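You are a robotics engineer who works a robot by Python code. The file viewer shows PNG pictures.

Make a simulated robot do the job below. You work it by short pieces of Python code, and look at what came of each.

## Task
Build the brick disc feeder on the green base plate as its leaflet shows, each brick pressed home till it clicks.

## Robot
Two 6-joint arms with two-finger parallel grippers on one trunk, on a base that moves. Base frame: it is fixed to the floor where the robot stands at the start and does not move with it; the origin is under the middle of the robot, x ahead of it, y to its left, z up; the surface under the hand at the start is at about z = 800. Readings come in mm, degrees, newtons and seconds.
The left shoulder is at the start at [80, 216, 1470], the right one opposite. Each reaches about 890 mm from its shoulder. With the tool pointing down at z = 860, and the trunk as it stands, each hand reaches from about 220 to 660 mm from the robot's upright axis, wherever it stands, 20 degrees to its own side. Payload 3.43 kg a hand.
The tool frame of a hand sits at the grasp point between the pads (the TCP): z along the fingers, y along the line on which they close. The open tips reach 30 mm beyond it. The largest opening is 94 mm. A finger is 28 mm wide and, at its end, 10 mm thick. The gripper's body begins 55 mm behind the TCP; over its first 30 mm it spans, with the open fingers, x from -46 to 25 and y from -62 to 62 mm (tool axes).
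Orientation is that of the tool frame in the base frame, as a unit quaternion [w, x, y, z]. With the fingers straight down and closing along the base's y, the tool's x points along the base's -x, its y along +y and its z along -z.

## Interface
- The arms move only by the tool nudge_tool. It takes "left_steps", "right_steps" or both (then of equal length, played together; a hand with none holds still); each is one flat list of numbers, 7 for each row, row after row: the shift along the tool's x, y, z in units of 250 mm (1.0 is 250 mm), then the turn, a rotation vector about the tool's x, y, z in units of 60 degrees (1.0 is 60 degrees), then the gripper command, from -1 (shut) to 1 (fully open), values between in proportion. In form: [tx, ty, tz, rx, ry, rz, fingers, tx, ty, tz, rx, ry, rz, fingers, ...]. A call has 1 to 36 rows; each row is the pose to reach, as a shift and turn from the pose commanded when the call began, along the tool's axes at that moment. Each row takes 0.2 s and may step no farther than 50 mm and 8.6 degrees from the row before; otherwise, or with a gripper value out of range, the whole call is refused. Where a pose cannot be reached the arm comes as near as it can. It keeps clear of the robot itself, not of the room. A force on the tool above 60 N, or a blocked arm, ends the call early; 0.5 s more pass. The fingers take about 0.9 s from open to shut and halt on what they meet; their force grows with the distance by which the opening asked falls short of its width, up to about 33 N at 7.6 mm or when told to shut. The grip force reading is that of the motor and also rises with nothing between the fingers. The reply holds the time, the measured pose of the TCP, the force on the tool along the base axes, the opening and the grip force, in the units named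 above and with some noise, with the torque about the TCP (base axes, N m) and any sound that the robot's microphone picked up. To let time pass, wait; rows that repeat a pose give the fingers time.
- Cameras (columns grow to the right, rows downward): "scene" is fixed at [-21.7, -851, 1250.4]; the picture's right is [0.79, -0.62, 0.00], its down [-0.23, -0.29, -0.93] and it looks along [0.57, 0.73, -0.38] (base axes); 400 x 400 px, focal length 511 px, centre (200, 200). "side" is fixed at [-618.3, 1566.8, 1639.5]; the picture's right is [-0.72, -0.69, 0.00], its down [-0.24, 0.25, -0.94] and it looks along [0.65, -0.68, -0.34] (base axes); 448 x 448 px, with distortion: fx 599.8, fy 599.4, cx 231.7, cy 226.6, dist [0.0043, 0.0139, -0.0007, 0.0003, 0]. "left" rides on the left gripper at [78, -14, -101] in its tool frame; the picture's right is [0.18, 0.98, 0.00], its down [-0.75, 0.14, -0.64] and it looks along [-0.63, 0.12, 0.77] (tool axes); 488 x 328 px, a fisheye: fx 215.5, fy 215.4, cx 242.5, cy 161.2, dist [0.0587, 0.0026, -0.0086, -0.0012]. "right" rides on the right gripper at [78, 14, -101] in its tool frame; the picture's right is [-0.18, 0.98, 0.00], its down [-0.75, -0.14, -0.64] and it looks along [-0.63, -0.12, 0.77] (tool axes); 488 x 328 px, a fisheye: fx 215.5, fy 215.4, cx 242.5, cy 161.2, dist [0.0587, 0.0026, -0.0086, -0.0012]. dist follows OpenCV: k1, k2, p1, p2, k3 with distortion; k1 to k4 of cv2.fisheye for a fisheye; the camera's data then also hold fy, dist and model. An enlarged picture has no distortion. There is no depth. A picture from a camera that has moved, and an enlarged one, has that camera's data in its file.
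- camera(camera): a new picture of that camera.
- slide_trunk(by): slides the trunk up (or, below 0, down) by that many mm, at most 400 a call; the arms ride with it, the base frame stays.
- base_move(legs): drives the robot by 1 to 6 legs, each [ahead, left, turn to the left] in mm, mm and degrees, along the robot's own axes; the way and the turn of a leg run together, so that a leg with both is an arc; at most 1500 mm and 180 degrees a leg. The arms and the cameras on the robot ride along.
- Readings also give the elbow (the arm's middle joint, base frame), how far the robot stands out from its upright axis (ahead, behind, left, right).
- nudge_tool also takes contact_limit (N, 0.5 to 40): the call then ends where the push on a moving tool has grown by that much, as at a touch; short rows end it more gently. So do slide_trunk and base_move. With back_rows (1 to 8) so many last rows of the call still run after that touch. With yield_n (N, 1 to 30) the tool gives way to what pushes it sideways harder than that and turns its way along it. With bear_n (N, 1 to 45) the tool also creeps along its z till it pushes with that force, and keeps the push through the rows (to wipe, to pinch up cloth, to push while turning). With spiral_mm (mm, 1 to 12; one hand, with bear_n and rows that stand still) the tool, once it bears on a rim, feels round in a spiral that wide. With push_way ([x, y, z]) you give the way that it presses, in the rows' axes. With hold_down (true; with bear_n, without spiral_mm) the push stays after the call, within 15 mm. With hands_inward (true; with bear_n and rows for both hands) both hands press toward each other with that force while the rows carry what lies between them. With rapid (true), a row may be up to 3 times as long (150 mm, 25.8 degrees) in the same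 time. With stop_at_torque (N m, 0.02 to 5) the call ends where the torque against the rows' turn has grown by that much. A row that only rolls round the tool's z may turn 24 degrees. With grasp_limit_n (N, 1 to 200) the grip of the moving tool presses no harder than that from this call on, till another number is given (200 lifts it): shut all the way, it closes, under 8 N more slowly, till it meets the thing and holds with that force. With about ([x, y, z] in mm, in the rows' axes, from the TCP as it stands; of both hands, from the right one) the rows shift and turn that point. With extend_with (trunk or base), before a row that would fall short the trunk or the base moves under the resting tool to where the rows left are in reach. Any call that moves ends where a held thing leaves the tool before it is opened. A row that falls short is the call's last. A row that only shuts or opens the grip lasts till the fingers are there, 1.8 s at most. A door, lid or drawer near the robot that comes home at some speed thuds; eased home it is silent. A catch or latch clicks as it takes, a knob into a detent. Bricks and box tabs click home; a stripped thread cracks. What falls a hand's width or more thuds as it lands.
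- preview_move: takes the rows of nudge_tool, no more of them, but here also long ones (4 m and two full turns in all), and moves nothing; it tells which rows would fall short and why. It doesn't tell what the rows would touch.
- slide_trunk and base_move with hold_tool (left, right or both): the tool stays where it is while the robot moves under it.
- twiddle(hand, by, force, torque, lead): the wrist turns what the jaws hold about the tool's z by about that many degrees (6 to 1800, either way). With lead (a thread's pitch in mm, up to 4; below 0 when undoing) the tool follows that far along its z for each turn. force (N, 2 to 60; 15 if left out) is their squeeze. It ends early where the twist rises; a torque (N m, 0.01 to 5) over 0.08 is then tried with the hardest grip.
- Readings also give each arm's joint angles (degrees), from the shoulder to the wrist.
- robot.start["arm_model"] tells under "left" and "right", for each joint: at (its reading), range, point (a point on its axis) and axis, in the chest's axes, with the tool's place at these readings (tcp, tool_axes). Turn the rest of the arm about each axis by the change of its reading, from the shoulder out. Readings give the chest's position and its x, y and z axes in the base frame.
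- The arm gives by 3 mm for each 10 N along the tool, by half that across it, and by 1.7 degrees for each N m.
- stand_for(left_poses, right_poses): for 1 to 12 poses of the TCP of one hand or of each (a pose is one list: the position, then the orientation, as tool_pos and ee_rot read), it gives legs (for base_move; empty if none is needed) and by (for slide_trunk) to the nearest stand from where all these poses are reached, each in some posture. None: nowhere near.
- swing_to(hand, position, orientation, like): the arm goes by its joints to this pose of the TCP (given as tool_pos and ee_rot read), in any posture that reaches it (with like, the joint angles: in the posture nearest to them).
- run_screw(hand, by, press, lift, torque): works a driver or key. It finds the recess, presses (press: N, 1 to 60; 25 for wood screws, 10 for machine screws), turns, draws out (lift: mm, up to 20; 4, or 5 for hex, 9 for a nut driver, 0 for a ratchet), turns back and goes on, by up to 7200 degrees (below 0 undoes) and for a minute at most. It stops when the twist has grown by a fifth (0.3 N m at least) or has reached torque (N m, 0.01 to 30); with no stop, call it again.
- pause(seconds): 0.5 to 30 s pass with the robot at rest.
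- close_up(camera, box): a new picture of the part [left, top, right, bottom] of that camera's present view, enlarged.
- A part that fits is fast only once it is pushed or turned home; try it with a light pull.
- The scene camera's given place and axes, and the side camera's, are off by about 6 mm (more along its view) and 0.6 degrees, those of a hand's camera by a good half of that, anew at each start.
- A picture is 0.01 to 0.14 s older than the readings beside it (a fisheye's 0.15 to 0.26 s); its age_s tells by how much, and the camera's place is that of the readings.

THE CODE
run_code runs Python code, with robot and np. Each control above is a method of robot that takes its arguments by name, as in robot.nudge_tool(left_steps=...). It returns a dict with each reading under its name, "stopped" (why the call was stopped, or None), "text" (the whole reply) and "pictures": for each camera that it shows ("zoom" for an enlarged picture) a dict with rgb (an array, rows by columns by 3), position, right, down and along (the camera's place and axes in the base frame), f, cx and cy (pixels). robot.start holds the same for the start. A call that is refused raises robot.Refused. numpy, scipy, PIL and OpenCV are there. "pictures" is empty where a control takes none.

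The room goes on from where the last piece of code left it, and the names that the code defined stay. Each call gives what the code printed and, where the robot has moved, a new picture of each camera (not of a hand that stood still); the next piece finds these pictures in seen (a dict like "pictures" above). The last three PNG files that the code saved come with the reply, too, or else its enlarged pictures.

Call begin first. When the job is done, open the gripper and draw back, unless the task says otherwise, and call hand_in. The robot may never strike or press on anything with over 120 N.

Request:
begin()

```text
The code runs in /workdir/runs/start0.
time_s: 0.0
left_tool_pos: [577.3, 159.3, 1012.4]
left_ee_rot: [0.0, 0.0, 1.0, 0.001]
left_force: [1.1, 0.1, 0.4]
left_wrist_torque: [-0.03, -0.02, -0.01]
left_finger_gap: 94.1
left_grasp_force: 0.0
left_joint angles: [-6.4, 25.1, 0.0, 82.4, 0.0, -107.4, 6.4]
left_elbow: [265.5, 191.4, 1155.9]
right_tool_pos: [439.7, -359.6, 1010.5]
right_ee_rot: [0.0, -0.001, 1.0, 0.0]
right_force: [-0.6, 1.2, 0.2]
right_wrist_torque: [0.01, -0.02, -0.02]
right_finger_gap: 93.9
right_grasp_force: 0.0
right_joint angles: [21.8, 7.4, 0.0, 107.8, 0.0, -115.2, -21.9]
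right_elbow: [156.8, -249.9, 1112.2]
trunk travel left (down, up): [-801.0, 39.0]
robot x, y, heading: [-2.3, 3.4, 0.3]
stands out: [624.0, 332.0, 304.0, 422.0]
chest position: [0.4, 0.2, 1468.9]
chest axes: [[1.0, 0.0, -0.0002], [0.0, 1.0, 0.0], [0.0002, 0.0, 1.0]]
at 0 s; pictures: scene, right, left, side
```

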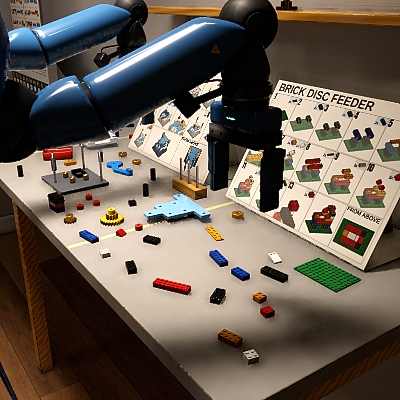

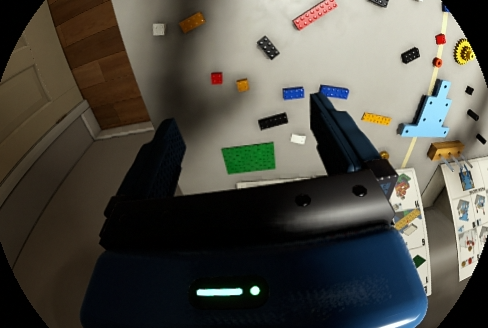

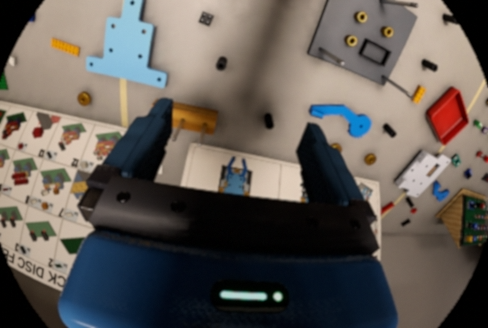

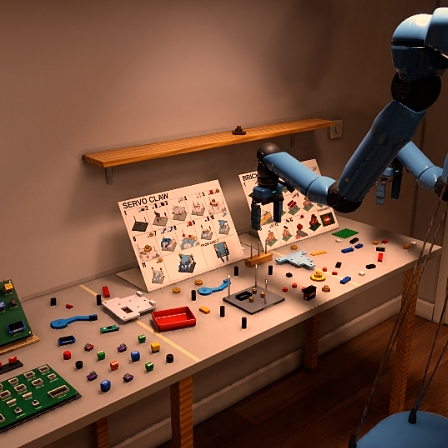

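```python
import json
print(robot.start.keys())
print(robot.start['arm_model'])
for k,v in robot.start['pictures'].items():
    print(k,{a:b for a,b in v.items() if a!='rgb'})
r=robot.close_up(camera='scene',box=[220,70,400,280])
print(r['text'])
print({a:(b if a!='rgb' else b.shape) for a,b in r['pictures']['zoom'].items()})
```

```text
dict_keys(['stopped', 'text', 'time_s', 'left_tool_pos', 'left_ee_rot', 'left_force', 'left_wrist_torque', 'left_finger_gap', 'left_grasp_force', 'left_joint angles', 'left_elbow', 'right_tool_pos', 'right_ee_rot', 'right_force', 'right_wrist_torque', 'right_finger_gap', 'right_grasp_force', 'right_joint angles', 'right_elbow', 'trunk travel left (down, up)', 'robot x, y, heading', 'stands out', 'chest position', 'chest axes', 'pictures', 'arm_model'])
{'left': {'at': [-6.43, 25.08, 0.0, 82.35, 0.0, -107.43, 6.43], 'range': [[-107.0, 107.0], [-66.0, 124.0], [0.0, 0.0], [2.0, 147.0], [-164.0, 164.0], [-115.0, 115.0], [-172.0, 172.0]], 'point': [[79.6, 215.7, 102.1], [79.7, 215.7, 0.2], [125.5, 210.5, -98.2], [265.7, 194.7, -312.3], [373.1, 182.6, -317.1], [577.8, 159.5, -252.4], [577.8, 159.5, -322.4]], 'axis': [[-0.0002, 0.0, 1.0], [-0.112, -0.9937, 0.0], [0.0, 0.0, 0.0], [-0.112, -0.9937, 0.0], [-0.948, 0.1069, -0.2998], [-0.112, -0.9937, 0.0], [-0.0003, 0.0, 1.0]], 'slides': [False, False, False, False, False, False, False], 'tcp': [577.9, 159.5, -457.4], 'tool_axes': [[-1.0, 0.0, -0.0003], [0.0, 1.0, 0.0], [0.0003, 0.0, -1.0]]}, 'right': {'at': [21.82, 7.41, 0.0, 107.82, -0.04, -115.17, -21.9], 'range': [[-107.0, 107.0], [-66.0, 124.0], [0.0, 0.0], [2.0, 147.0], [-164.0, 164.0], [-115.0, 115.0], [-172.0, 172.0]], 'point': [[79.6, -215.6, 102.1], [79.7, -215.6, 0.2], [92.7, -220.8, -107.6], [157.2, -246.6, -354.4], [257.2, -286.6, -344.5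], [438.5, -359.2, -252.5], [438.6, -359.3, -322.5]], 'axis': [[0.0002, 0.0, -1.0], [-0.3717, -0.9283, 0.0], [0.0, 0.0, 0.0], [-0.3717, -0.9283, 0.0], [0.8397, -0.3362, 0.4264], [-0.372, -0.9282, 0.0006], [0.001, -0.0011, -1.0]], 'slides': [False, False, False, False, False, False, False], 'tcp': [438.7, -359.5, -457.5], 'tool_axes': [[-1.0, -0.0011, -0.001], [-0.0011, 1.0, -0.0011], [0.001, -0.0011, -1.0]]}}
scene {'position': array([ -21.7, -851. , 1250.4]), 'right': array([ 0.7854, -0.6189,  0.    ]), 'down': array([-0.2323, -0.2949, -0.9269]), 'along': array([ 0.5737,  0.728 , -0.3754]), 'f': 510.8, 'cx': 200.0, 'cy': 200.0, 'age_s': 0.072}
right {'position': array([ 362.3, -345.1, 1111.4]), 'right': array([ 1.829e-01,  9.831e-01, -4.000e-04]), 'down': array([ 0.7535, -0.14  ,  0.6424]), 'along': array([ 0.6315, -0.1179, -0.7664]), 'f': 215.5, 'cx': 242.5, 'cy': 161.2, 'fy': 215.4, 'dist': array([ 0.0587,  0.0026, -0.0086, -0.0012]), 'model': 'fisheye', 'age_s': 0.211}
left {'position': array([ 500.3,  144.5, 1112.9]), 'right': array([-1.848e-01,  9.828e-01, -1.000e-04]), 'down': array([0.7533, 0.1417, 0.6423]), 'along': array([ 0.6312,  0.1186, -0.7665]), 'f': 215.5, 'cx': 242.5, 'cy': 161.2, 'fy': 215.4, 'dist': array([ 0.0587,  0.0026, -0.0086, -0.0012]), 'model': 'fisheye', 'age_s': 0.156}
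side {'position': array([-618.3, 1566.8, 1639.5]), 'right': array([-0.7216, -0.6923,  0.    ]), 'down': array([-0.2372,  0.2473, -0.9395]), 'along': array([ 0.6504, -0.6779, -0.3427]), 'f': 599.8, 'cx': 231.7, 'cy': 226.6, 'fy': 599.4, 'dist': array([ 0.0043,  0.0139, -0.0007,  0.0003,  0.    ]), 'model': 'radial', 'age_s': 0.074}
1.90 times; it has an f, cx and cy of its own
{'position': array([ -21.7, -851. , 1250.4]), 'right': array([ 0.7854, -0.6189,  0.    ]), 'down': array([-0.2323, -0.2949, -0.9269]), 'along': array([ 0.5737,  0.728 , -0.3754]), 'f': 973.0, 'cx': 19.0, 'cy': 247.6, 'age_s': 0.072, 'rgb': (400, 400, 3)}
at 0 s; pictures: 002_zoom.png
```

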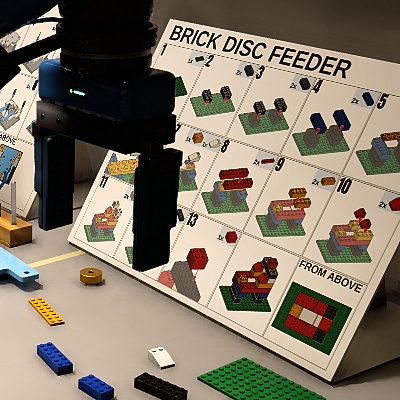

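```python
import numpy as np, cv2
from scipy.spatial.transform import Rotation as Rot
from PIL import Image
S=dict(robot.start)
def upd(r):
    global S
    for k,v in r.items():
        if k!='pictures': S[k]=v
    return r
def q2R(q): return Rot.from_quat([q[1],q[2],q[3],q[0]]).as_matrix()
def R2q(R):
    q=Rot.from_matrix(R).as_quat(); return [q[3],q[0],q[1],q[2]]
def pose(h): return np.array(S[h+'_tool_pos'],float), q2R(S[h+'_ee_rot'])
G={'left':1.0,'right':1.0}
def Rdown(yaw):
    # yaw deg about base z; yaw=0: closing along base y, camera toward robot
    return Rot.from_euler('z',yaw,degrees=True).as_matrix()@np.diag([-1.,1,-1])
def mkrows(h,p,R,g=None,step=40,astep=7.5,hold=0,n=None):
    p0,R0=pose(h)
    if R is None: R=R0
    if p is None: p=p0
    d=R0.T@(np.array(p,float)-p0); rv=Rot.from_matrix(R0.T@R).as_rotvec()
    if n is None: n=int(max(1,np.ceil(np.linalg.norm(d)/step),np.ceil(np.degrees(np.linalg.norm(rv))/astep)))
    if g is None: g=G[h]
    rows=[]
    for i in list(range(1,n+1))+[n]*hold:
        t=i/n
        rows+=list(d*t/250)+list(np.degrees(rv)*t/60)+[g]
    return [float(x) for x in rows]
def brief(r,h):
    print(h,'t',r.get('time_s'),'pos',r.get(h+'_tool_pos'),'F',r.get(h+'_force'),'T',r.get(h+'_wrist_torque'),'gap',r.get(h+'_finger_gap'),'gf',r.get(h+'_grasp_force'),'stop',r.get('stopped'))
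def move(h,p=None,R=None,g=None,step=40,astep=7.5,hold=0,n=None,v=True,**kw):
    rows=mkrows(h,p,R,g,step,astep,hold,n)
    r=upd(robot.nudge_tool(**{h+'_steps':rows},**kw))
    if g is not None: G[h]=g
    if v: brief(r,h)
    return r
def save(pic,name,scale=1):
    a=pic['rgb'] if isinstance(pic,dict) else pic
    im=Image.fromarray(np.asarray(a).astype(np.uint8))
    if scale!=1: im=im.resize((int(im.width*scale),int(im.height*scale)),Image.LANCZOS)
    im.save(name)
def zoom(cam,box):
    r=robot.close_up(camera=cam,box=[int(round(b)) for b in box]); return r['pictures']['zoom']
r=move('right',[340,-400,1150],Rdown(0))
print(r['text'])
```

```text
right t 0.6 pos [438.3, -359.4, 1011.4] F [-0.3, -1.0, -0.7] T [-0.02, -0.01, -0.02] gap 93.9 gf 0.1 stop None
time_s: 0.6
left_tool_pos: [577.6, 159.3, 1012.1]
left_ee_rot: [0.0, 0.0, 1.0, 0.001]
left_force: [-0.2, 0.7, -0.1]
left_wrist_torque: [0.0, 0.01, 0.02]
left_finger_gap: 94.1
left_grasp_force: 0.0
left_joint angles: [-6.4, 25.1, 0.0, 82.2, 0.0, -107.3, 6.4]
left_elbow: [265.5, 191.4, 1155.9]
right_tool_pos: [438.3, -359.4, 1011.4]
right_ee_rot: [0.0, -0.001, 1.0, 0.0]
right_force: [-0.3, -1.0, -0.7]
right_wrist_torque: [-0.02, -0.01, -0.02]
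right_finger_gap: 93.9
right_grasp_force: 0.1
right_joint angles: [21.9, 7.3, 0.0, 108.1, 0.0, -115.4, -22.0]
right_elbow: [156.8, -249.9, 1112.2]
right hand out of reach, approached as far as the arm can: row 1 (row 1: joint 5 at its end (1 is at the shoulder); short by 34.0 mm and 0.0 degrees)
right joints allow a turn about the tool's z of: [190.0, -150.0]
trunk travel left (down, up): [-801.0, 39.0]
robot x, y, heading: [-2.3, 3.4, 0.3]
stands out: [625.0, 332.0, 304.0, 422.0]
chest position: [0.4, 0.2, 1468.9]
chest axes: [[1.0, 0.0, -0.0002], [0.0, 1.0, 0.0], [0.0002, 0.0, 1.0]]
at 1 s; pictures: scene, side
```

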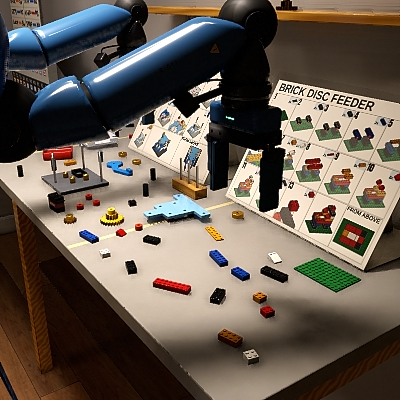

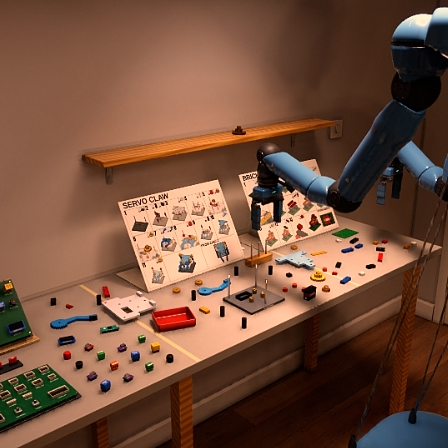

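```python
def camR(c): return np.array([c['right'],c['down'],c['along']],float)
def ray(c,u,v):
    fx=c['f'];fy=c.get('fy',fx)
    x=(u-c['cx'])/fx;y=(v-c['cy'])/fy
    if c.get('model')=='fisheye':
        td=np.hypot(x,y);t=td;k=c['dist']
        for i in range(20): t=td/(1+k[0]*t**2+k[1]*t**4+k[2]*t**6+k[3]*t**8)
        s=np.sin(t)/max(td,1e-9); d=np.array([x*s,y*s,np.cos(t)])
    else: d=np.array([x,y,1.])
    d=camR(c).T@d; return d/np.linalg.norm(d)
def onz(c,u,v,z=800):
    d=ray(c,u,v);p=np.array(c['position'],float);return p+d*(z-p[2])/d[2]
def proj(c,P):
    P=np.asarray(P,float);q=(P-np.array(c['position']))@camR(c).T
    fx=c['f'];fy=c.get('fy',fx)
    if c.get('model')=='fisheye':
        rr=np.hypot(q[...,0],q[...,1]);t=np.arctan2(rr,q[...,2]);k=c['dist']
        td=t*(1+k[0]*t**2+k[1]*t**4+k[2]*t**6+k[3]*t**8);s=td/np.maximum(rr,1e-9)
        return np.stack([c['cx']+fx*q[...,0]*s,c['cy']+fy*q[...,1]*s],-1)
    return np.stack([c['cx']+fx*q[...,0]/q[...,2],c['cy']+fy*q[...,1]/q[...,2]],-1)
sc=robot.start['pictures']['scene']
for n,(u,v) in dict(lBR=(361,272),lBL=(227,196),p1=(294,268),p2=(322,257),p3=(361,279),p4=(337,293),white=(252,360),red=(172,288)).items(): print(n,onz(sc,u,v).round())
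rc=robot.start['pictures']['right']
for n,(u,v) in dict(p1=(222,148),p2=(274,142),p3=(275,168),p4=(225,174),white=(158,30),red=(315,14),lBR=(237,182)).items(): print(n,onz(rc,u,v).round())
z=zoom('scene',[320,100,400,180]);save(z,'a.png',2)
z=zoom('scene',[320,190,400,270]);save(z,'b.png',2)
```

```text
lBR [ 680. -414.  800.]
lBL [733.   2. 800.]
p1 [ 599. -332.  800.]
p2 [ 670. -336.  800.]
p3 [ 660. -428.  800.]
p4 [ 592. -430.  800.]
white [ 371. -464.  800.]
red [ 391. -252.  800.]
p1 [ 582. -424.  800.]
p2 [ 585. -330.  800.]
p3 [ 647. -334.  800.]
p4 [ 645. -433.  800.]
white [ 365. -465.  800.]
red [ 384. -251.  800.]
lBR [ 672. -414.  800.]
at 1 s; pictures: a.png, b.png
```

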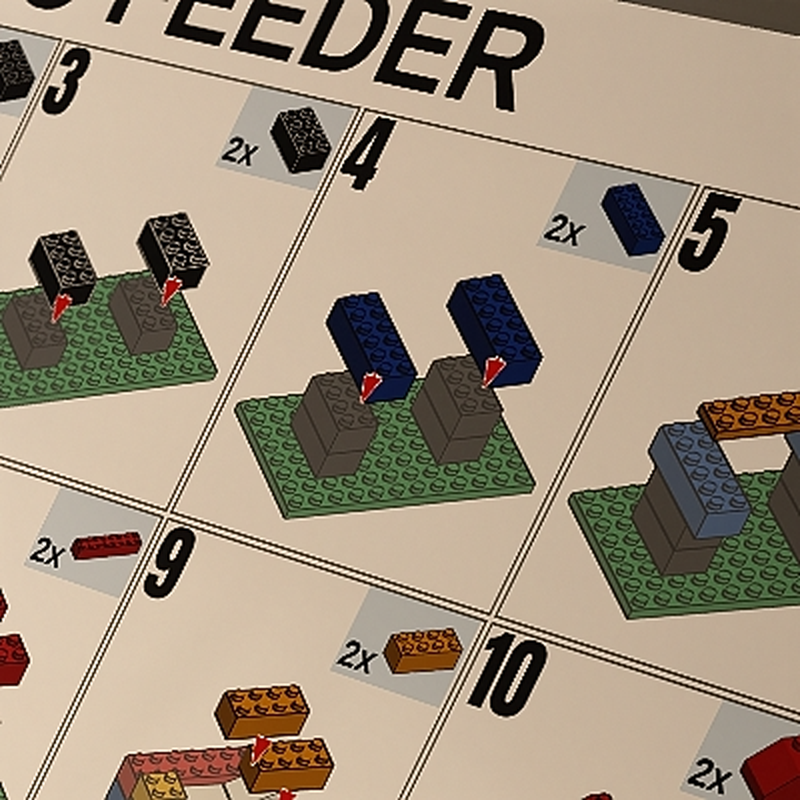

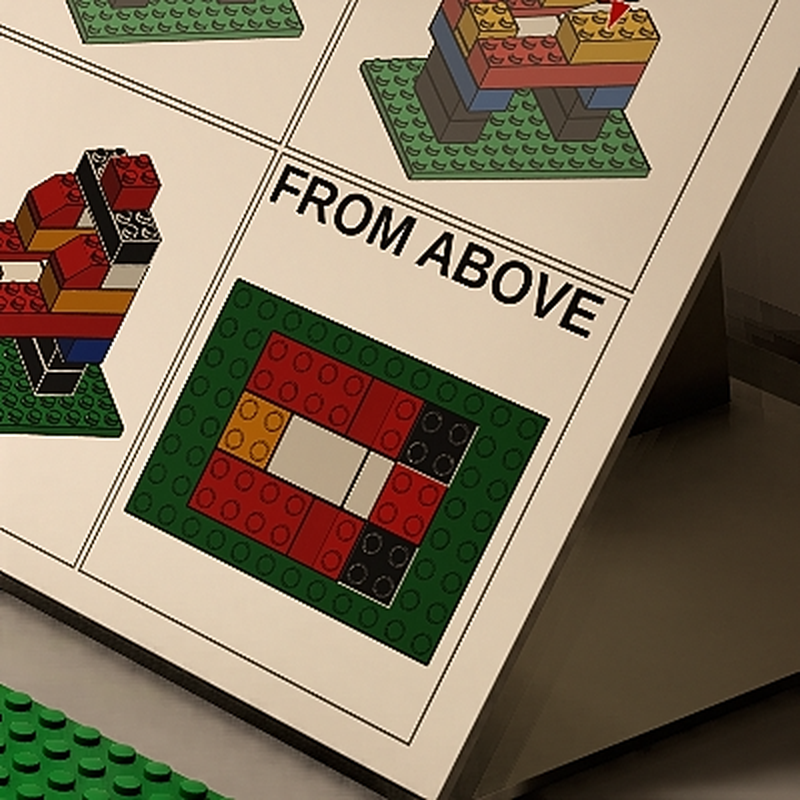

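```python
def Rt(yaw,tilt):
    # tilt: fingers swing forward by tilt deg
    return Rot.from_euler('z',yaw,degrees=True).as_matrix()@Rot.from_euler('y',-tilt,degrees=True).as_matrix()@np.diag([-1.,1,-1])
print(Rt(0,40))
rows=mkrows('right',[560,-230,1080],Rt(-5,42))
print(robot.preview_move(right_steps=rows)['text'])
```

```text
[[-0.76604444  0.          0.64278761]
 [ 0.          1.          0.        ]
 [-0.64278761  0.         -0.76604444]]
every row is in reach
at 1 s; pictures: scene, side
```

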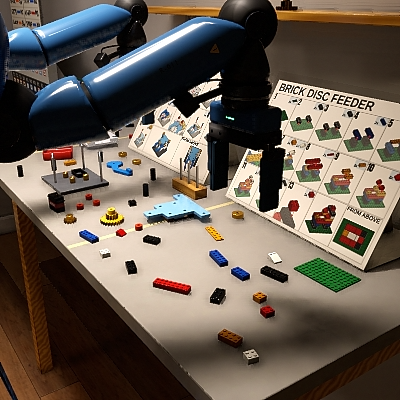

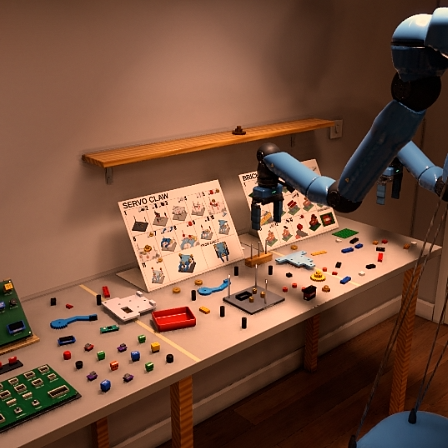

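```python
r=move('right',[560,-230,1080],Rt(-5,42))
print(r['text'])
```

```text
right t 2.2 pos [559.6, -228.9, 1080.8] F [0.8, -0.4, 0.3] T [-0.02, 0.02, 0.0] gap 93.9 gf 0.1 stop None
time_s: 2.2
left_tool_pos: [577.7, 159.6, 1011.9]
left_ee_rot: [0.0, 0.0, 1.0, 0.001]
left_force: [-0.3, 0.0, -0.1]
left_wrist_torque: [0.01, 0.03, -0.01]
left_finger_gap: 94.1
left_grasp_force: 0.0
left_joint angles: [-6.4, 25.1, 0.0, 82.2, 0.0, -107.4, 6.4]
left_elbow: [265.5, 191.4, 1155.9]
right_tool_pos: [559.6, -228.9, 1080.8]
right_ee_rot: [0.359, 0.042, 0.932, -0.016]
right_force: [0.8, -0.4, 0.3]
right_wrist_torque: [-0.02, 0.02, 0.0]
right_finger_gap: 93.9
right_grasp_force: 0.1
right_joint angles: [0.3, 1.7, 0.0, 118.0, -3.3, -77.5, 4.2]
right_elbow: [127.7, -215.4, 1106.3]
right joints allow a turn about the tool's z of: [160.0, -170.0]
trunk travel left (down, up): [-801.0, 39.0]
robot x, y, heading: [-2.3, 3.4, 0.3]
stands out: [625.0, 332.0, 305.0, 304.0]
chest position: [0.6, 0.7, 1468.9]
chest axes: [[1.0, 0.0, -0.0003], [0.0, 1.0, -0.0003], [0.0003, 0.0003, 1.0]]
at 2 s; pictures: scene, right, side
```

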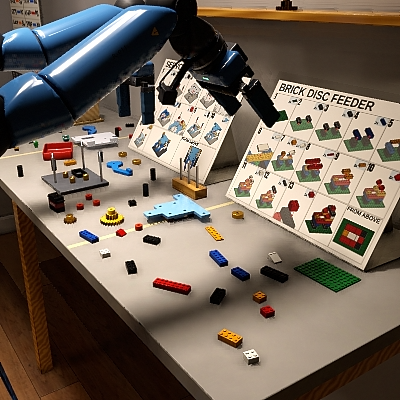

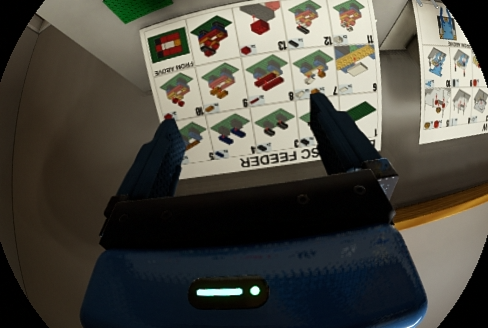

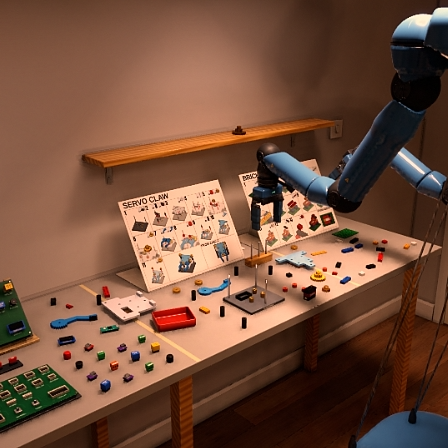

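```python
def zc(cam,u,v,w,h=None):
    if h is None: h=w*(328/488 if cam in('left','right') else 1)
    return zoom(cam,[u-w/2,v-h/2,u+w/2,v+h/2])
def rot180(z): return np.ascontiguousarray(z['rgb'][::-1,::-1])
z=zc('right',355,68,82);print(z['rgb'].shape,z['f']);save(rot180(z),'a.png',2)
z=zc('right',312,75,82);save(rot180(z),'b.png',2)
z=zc('right',265,82,82);save(rot180(z),'c.png',2)
```

```text
(488, 488, 3) 839.7
at 2 s; pictures: a.png, b.png, c.png
```

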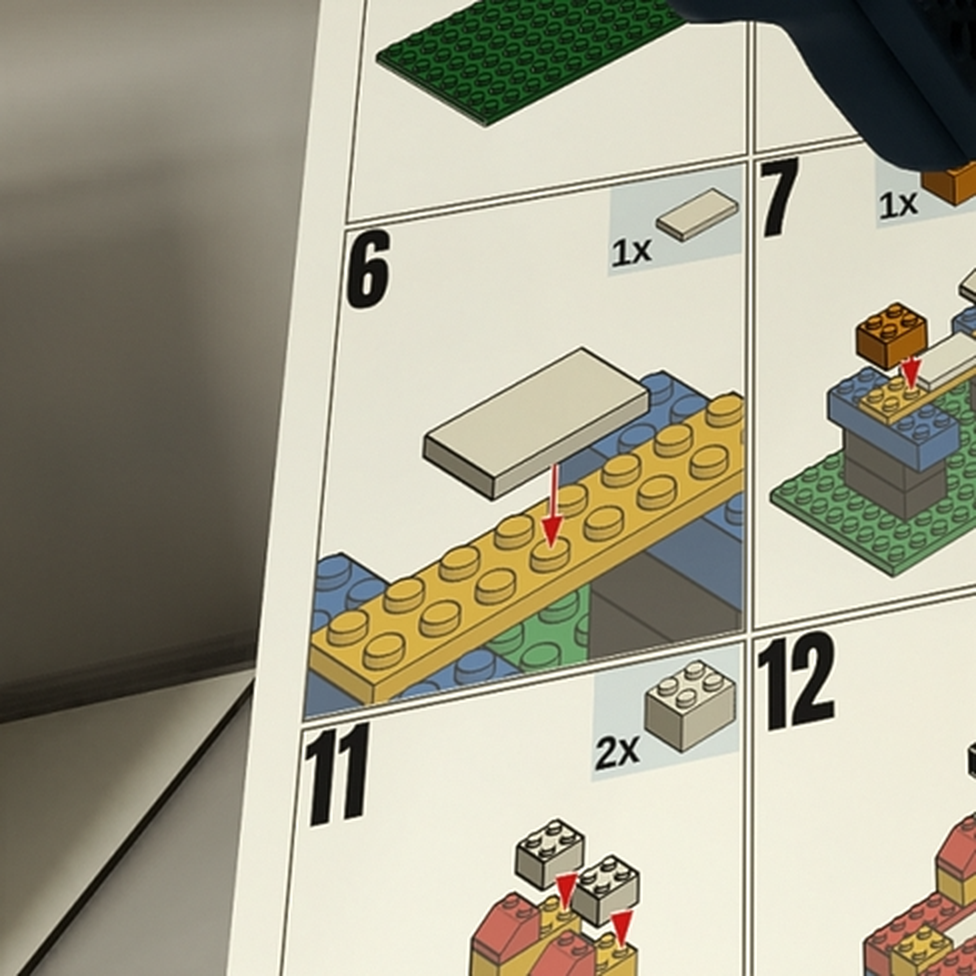

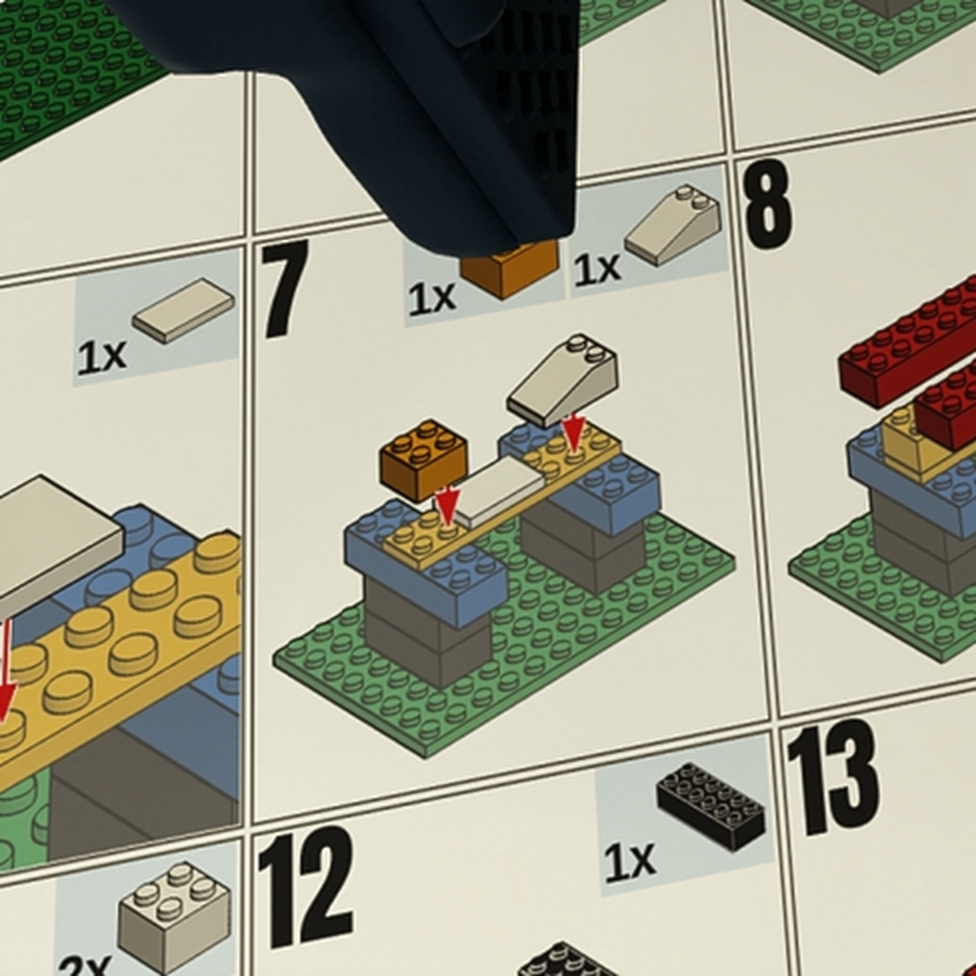

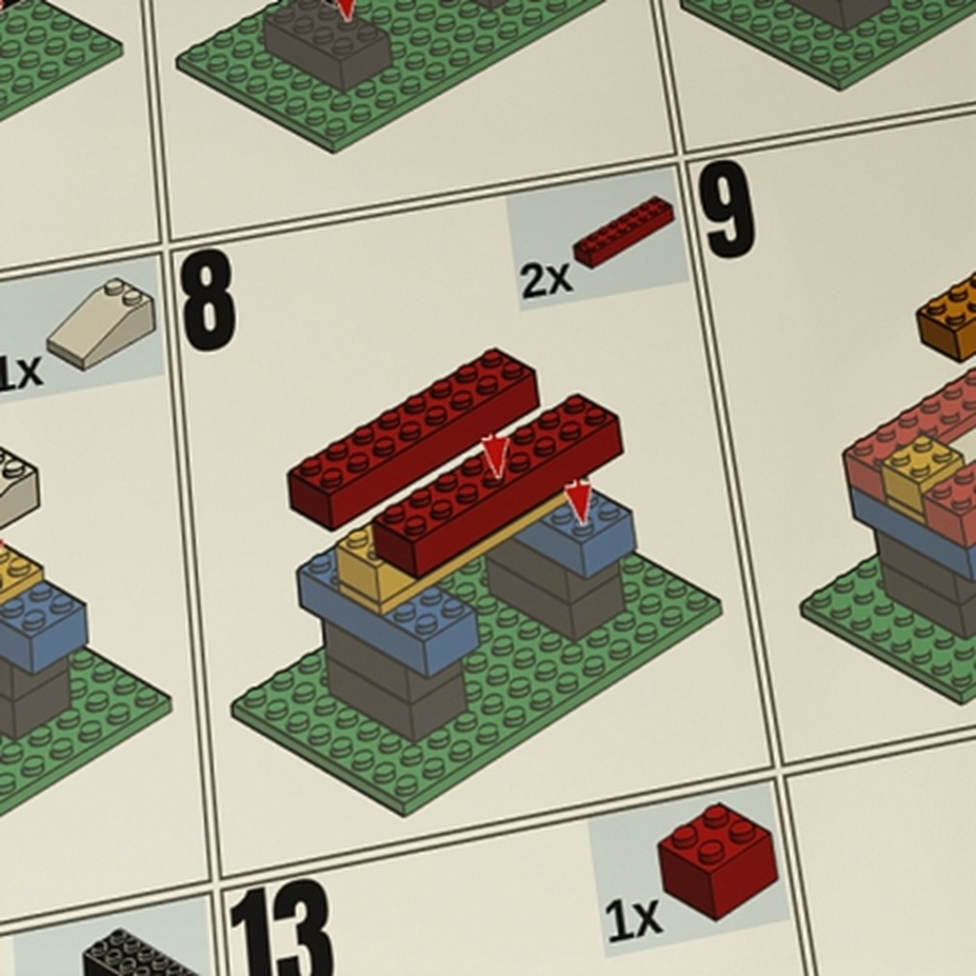

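```python
def zs(cam,u,v,w):
    H,W=(328,488) if cam in('left','right') else ((400,400) if cam=='scene' else (448,448))
    u=min(max(u,w/2),W-w/2); v=min(max(v,w/2),H-w/2)
    return zoom(cam,[u-w/2,v-w/2,u+w/2,v+w/2])
z=zs('right',217,88,60);print(z['f']);save(rot180(z),'a.png',2)
z=zs('right',176,97,60);save(rot180(z),'b.png',2)
z=zs('right',328,30,80);save(rot180(z),'c.png',2)
```

```text
1530.6
at 2 s; pictures: a.png, b.png, c.png
```

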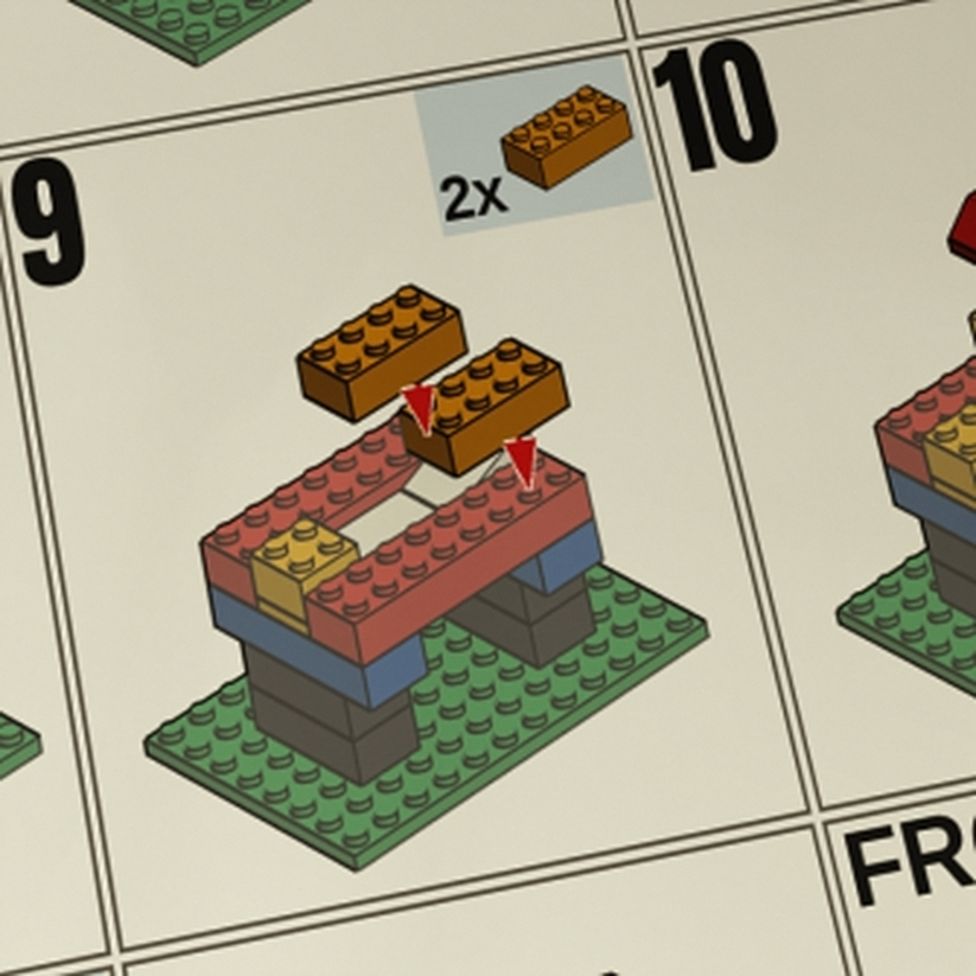

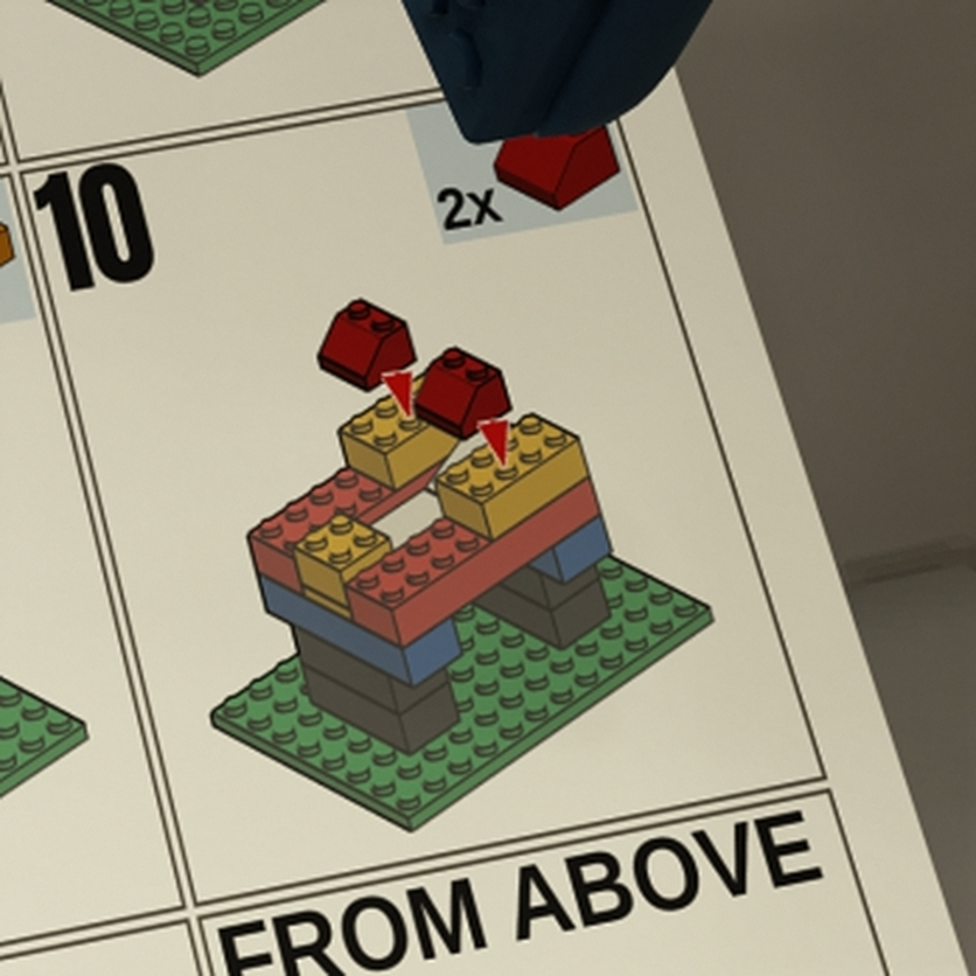

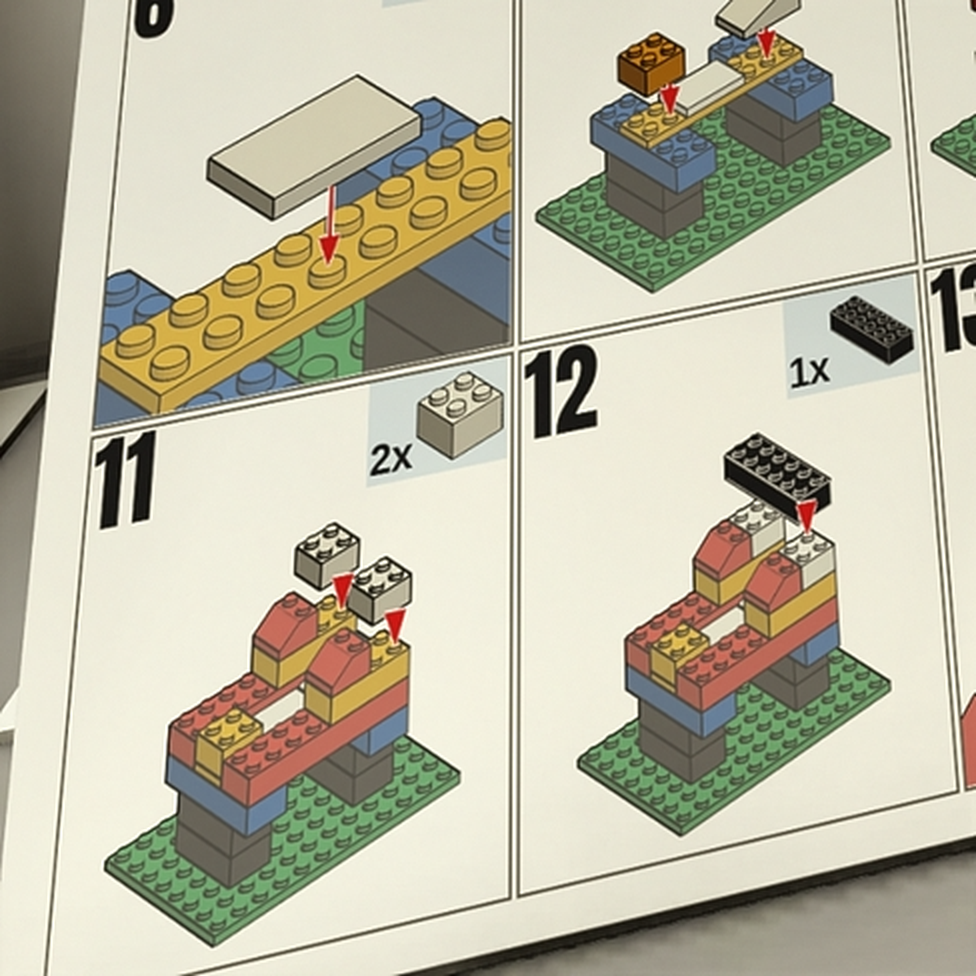

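```python
z=zs('right',257,30,60);print(z['f']);save(rot180(z),'d.png',2)
z=zs('right',210,37,56);save(rot180(z),'e.png',2)
z=zs('right',168,47,56);save(rot180(z),'f.png',2)
```

```text
1217.1
at 2 s; pictures: d.png, e.png, f.png
```

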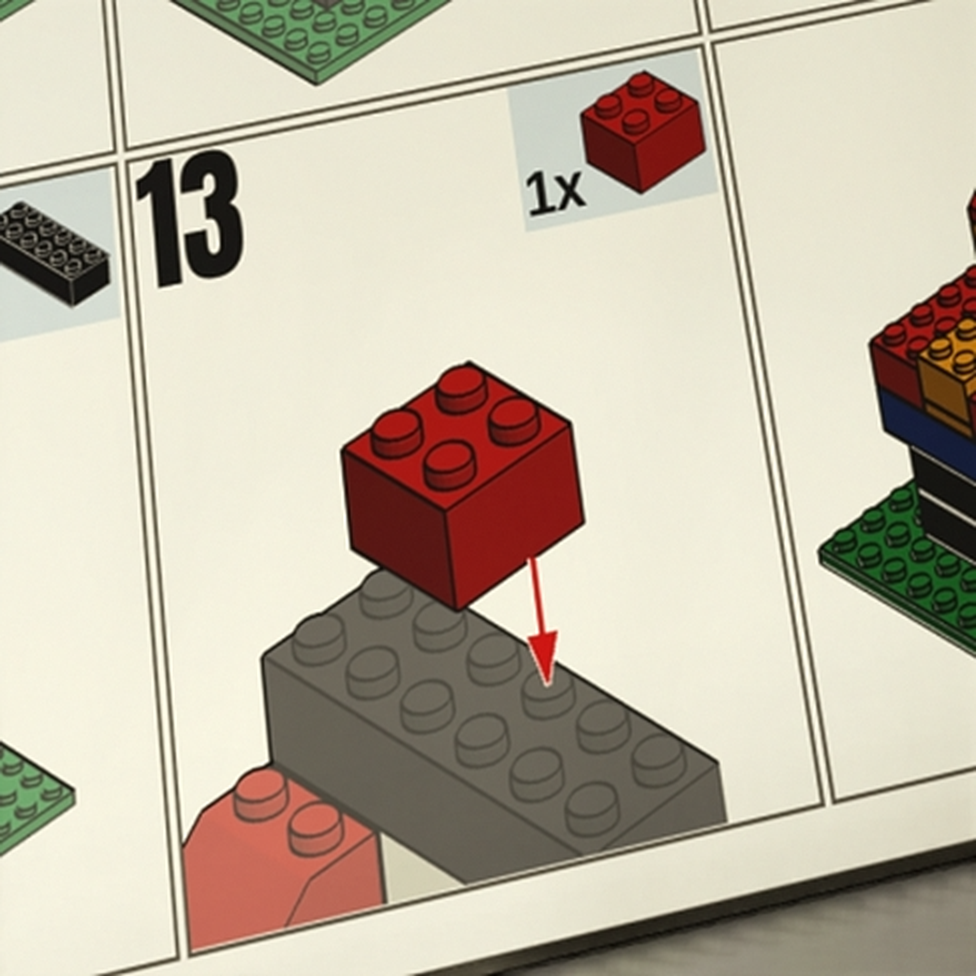

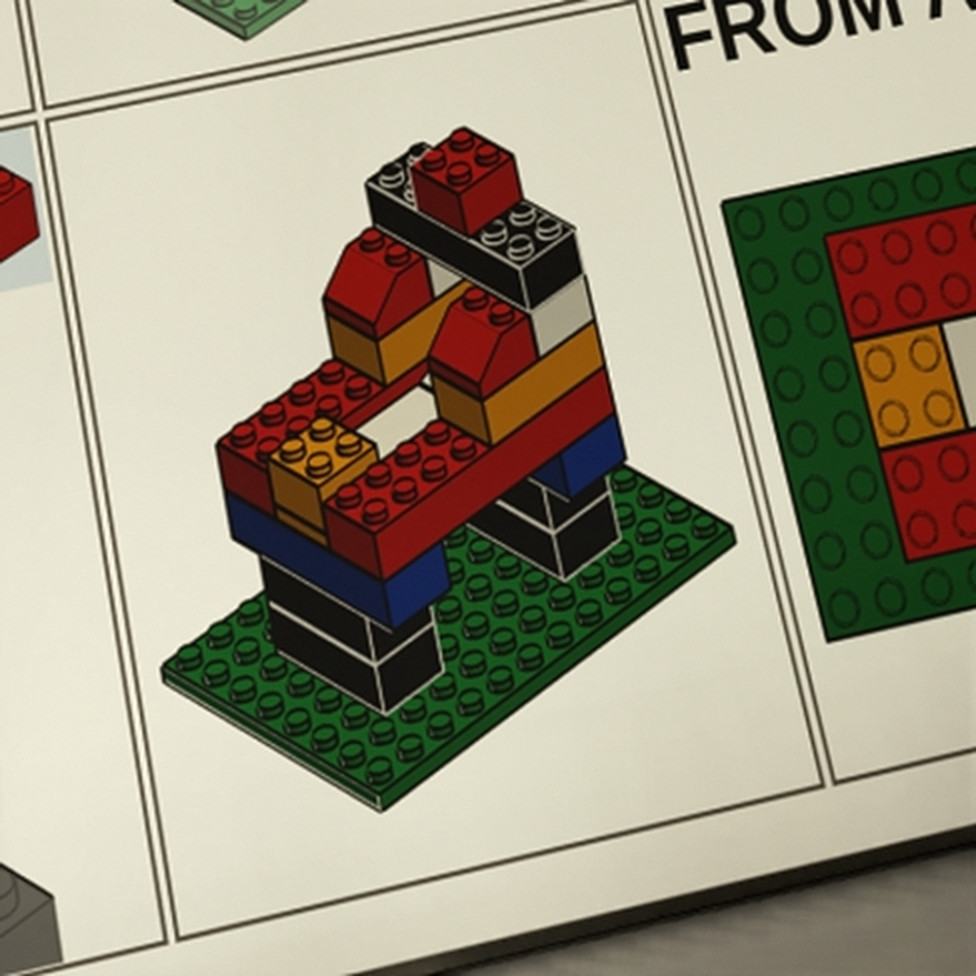

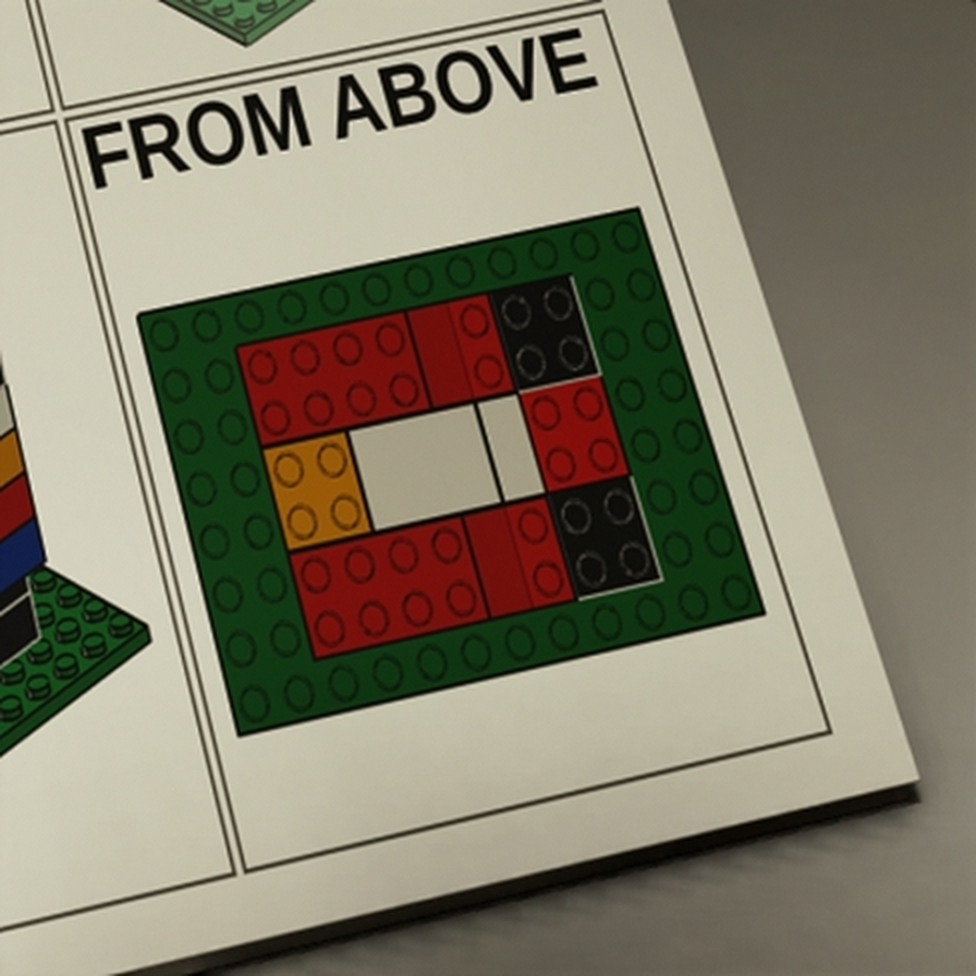

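```python
r=move('right',[560,-230,1120],Rt(-5,56))
```

```text
right t 3.1 pos [560.1, -230.6, 1120.5] F [-0.3, -0.8, -0.7] T [0.0, -0.04, -0.01] gap 93.9 gf 0.2 stop None
at 3 s; pictures: scene, right, side
```

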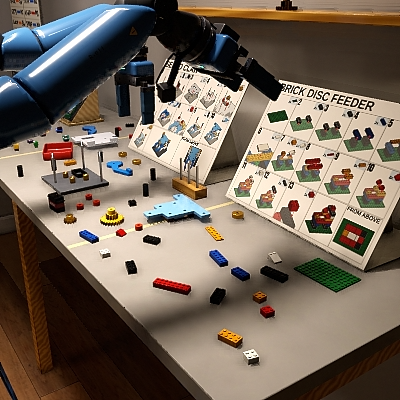

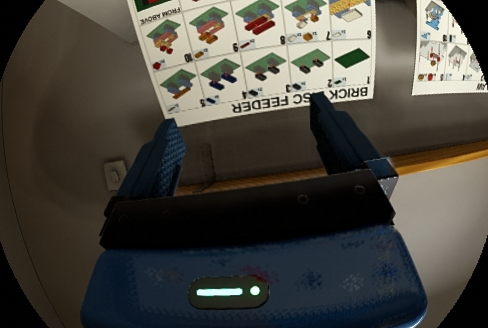

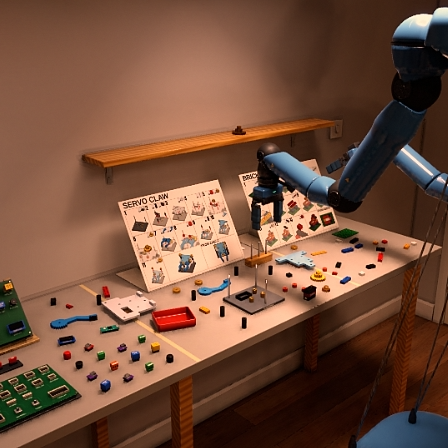

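```python
z=zs('right',330,66,80);save(rot180(z),'a.png',2)
z=zs('right',243,76,85);save(rot180(z),'b.png',2)
z=zs('right',180,88,54);save(rot180(z),'c.png',2)
```

```text
at 3 s; pictures: a.png, b.png, c.png
```

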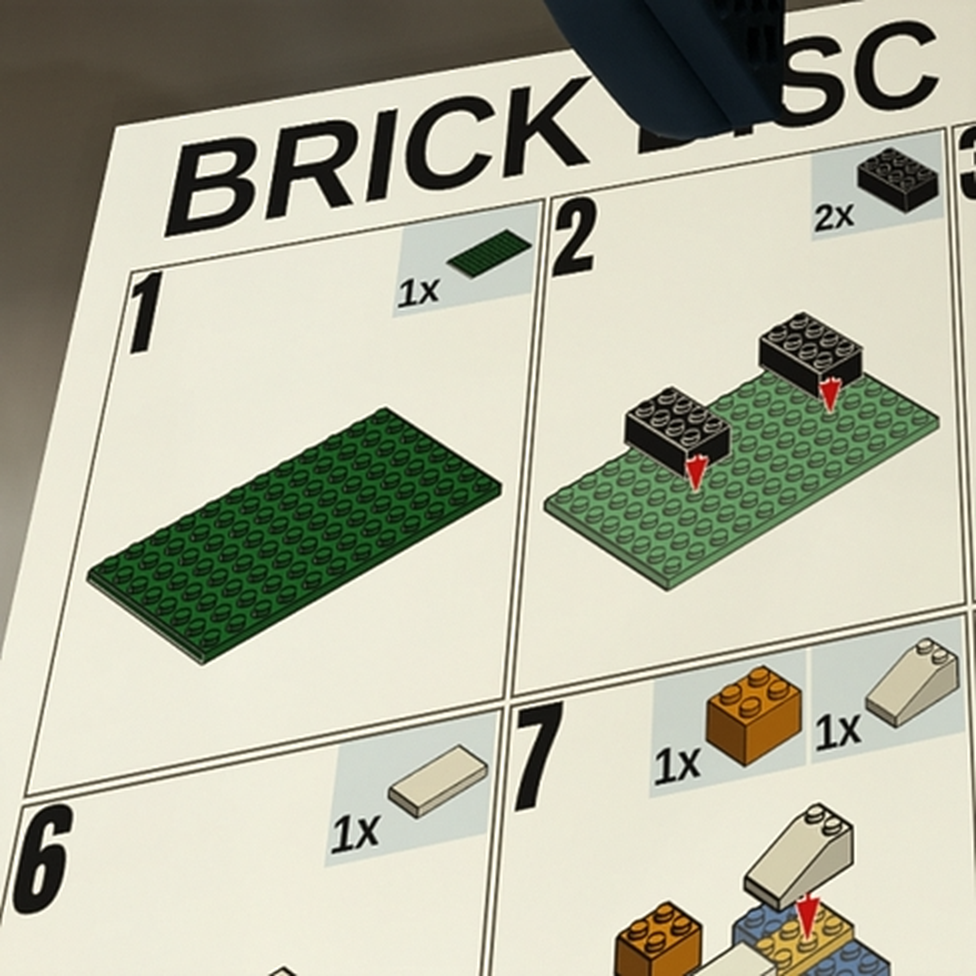

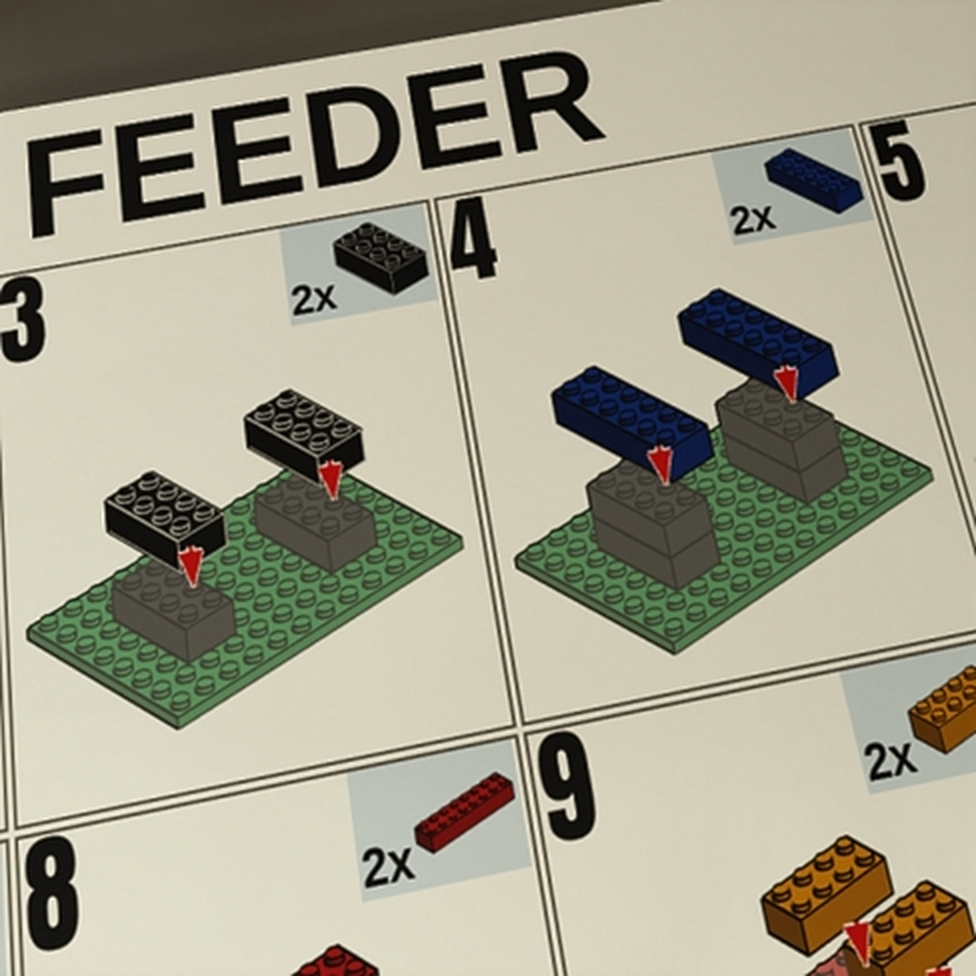

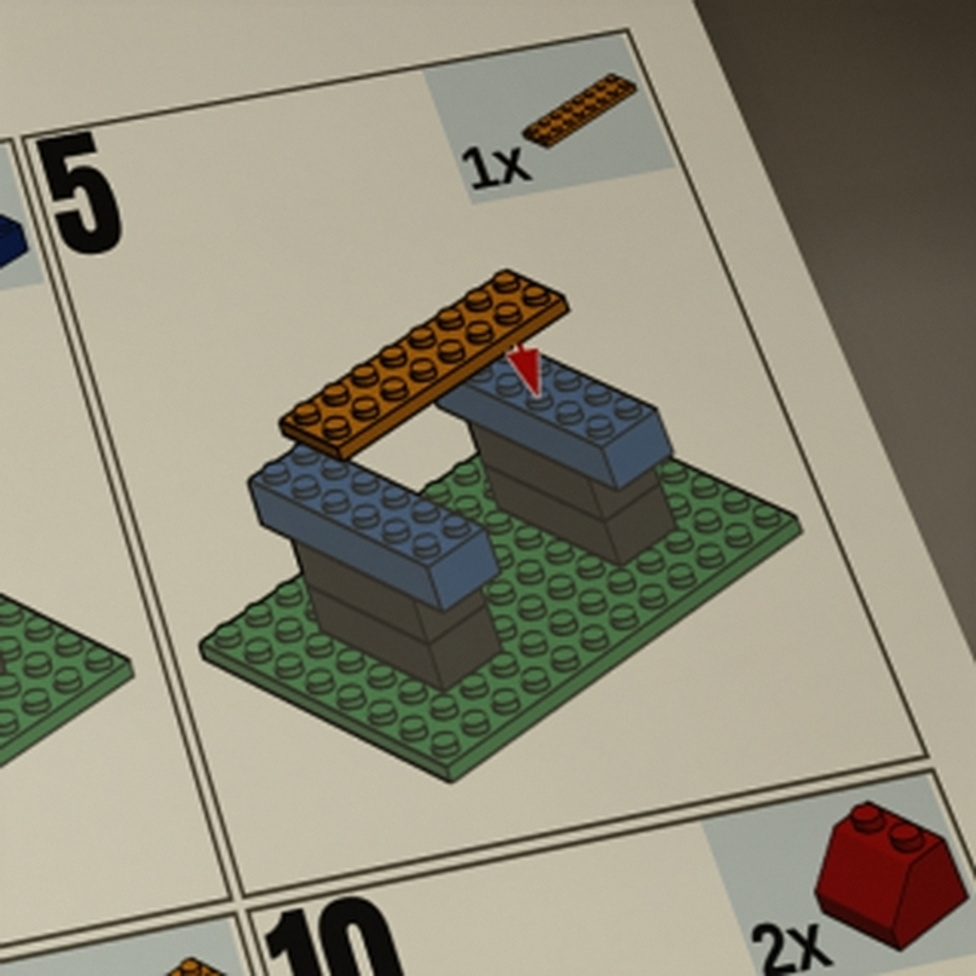

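```python
z=zs('scene',100,215,130);save(z,'a.png',2.4)
z=zs('scene',240,295,170);save(z,'b.png',2.4)
z=zs('side',238,132,50);save(z,'c.png',1.5)
```

```text
at 3 s; pictures: a.png, b.png, c.png
```

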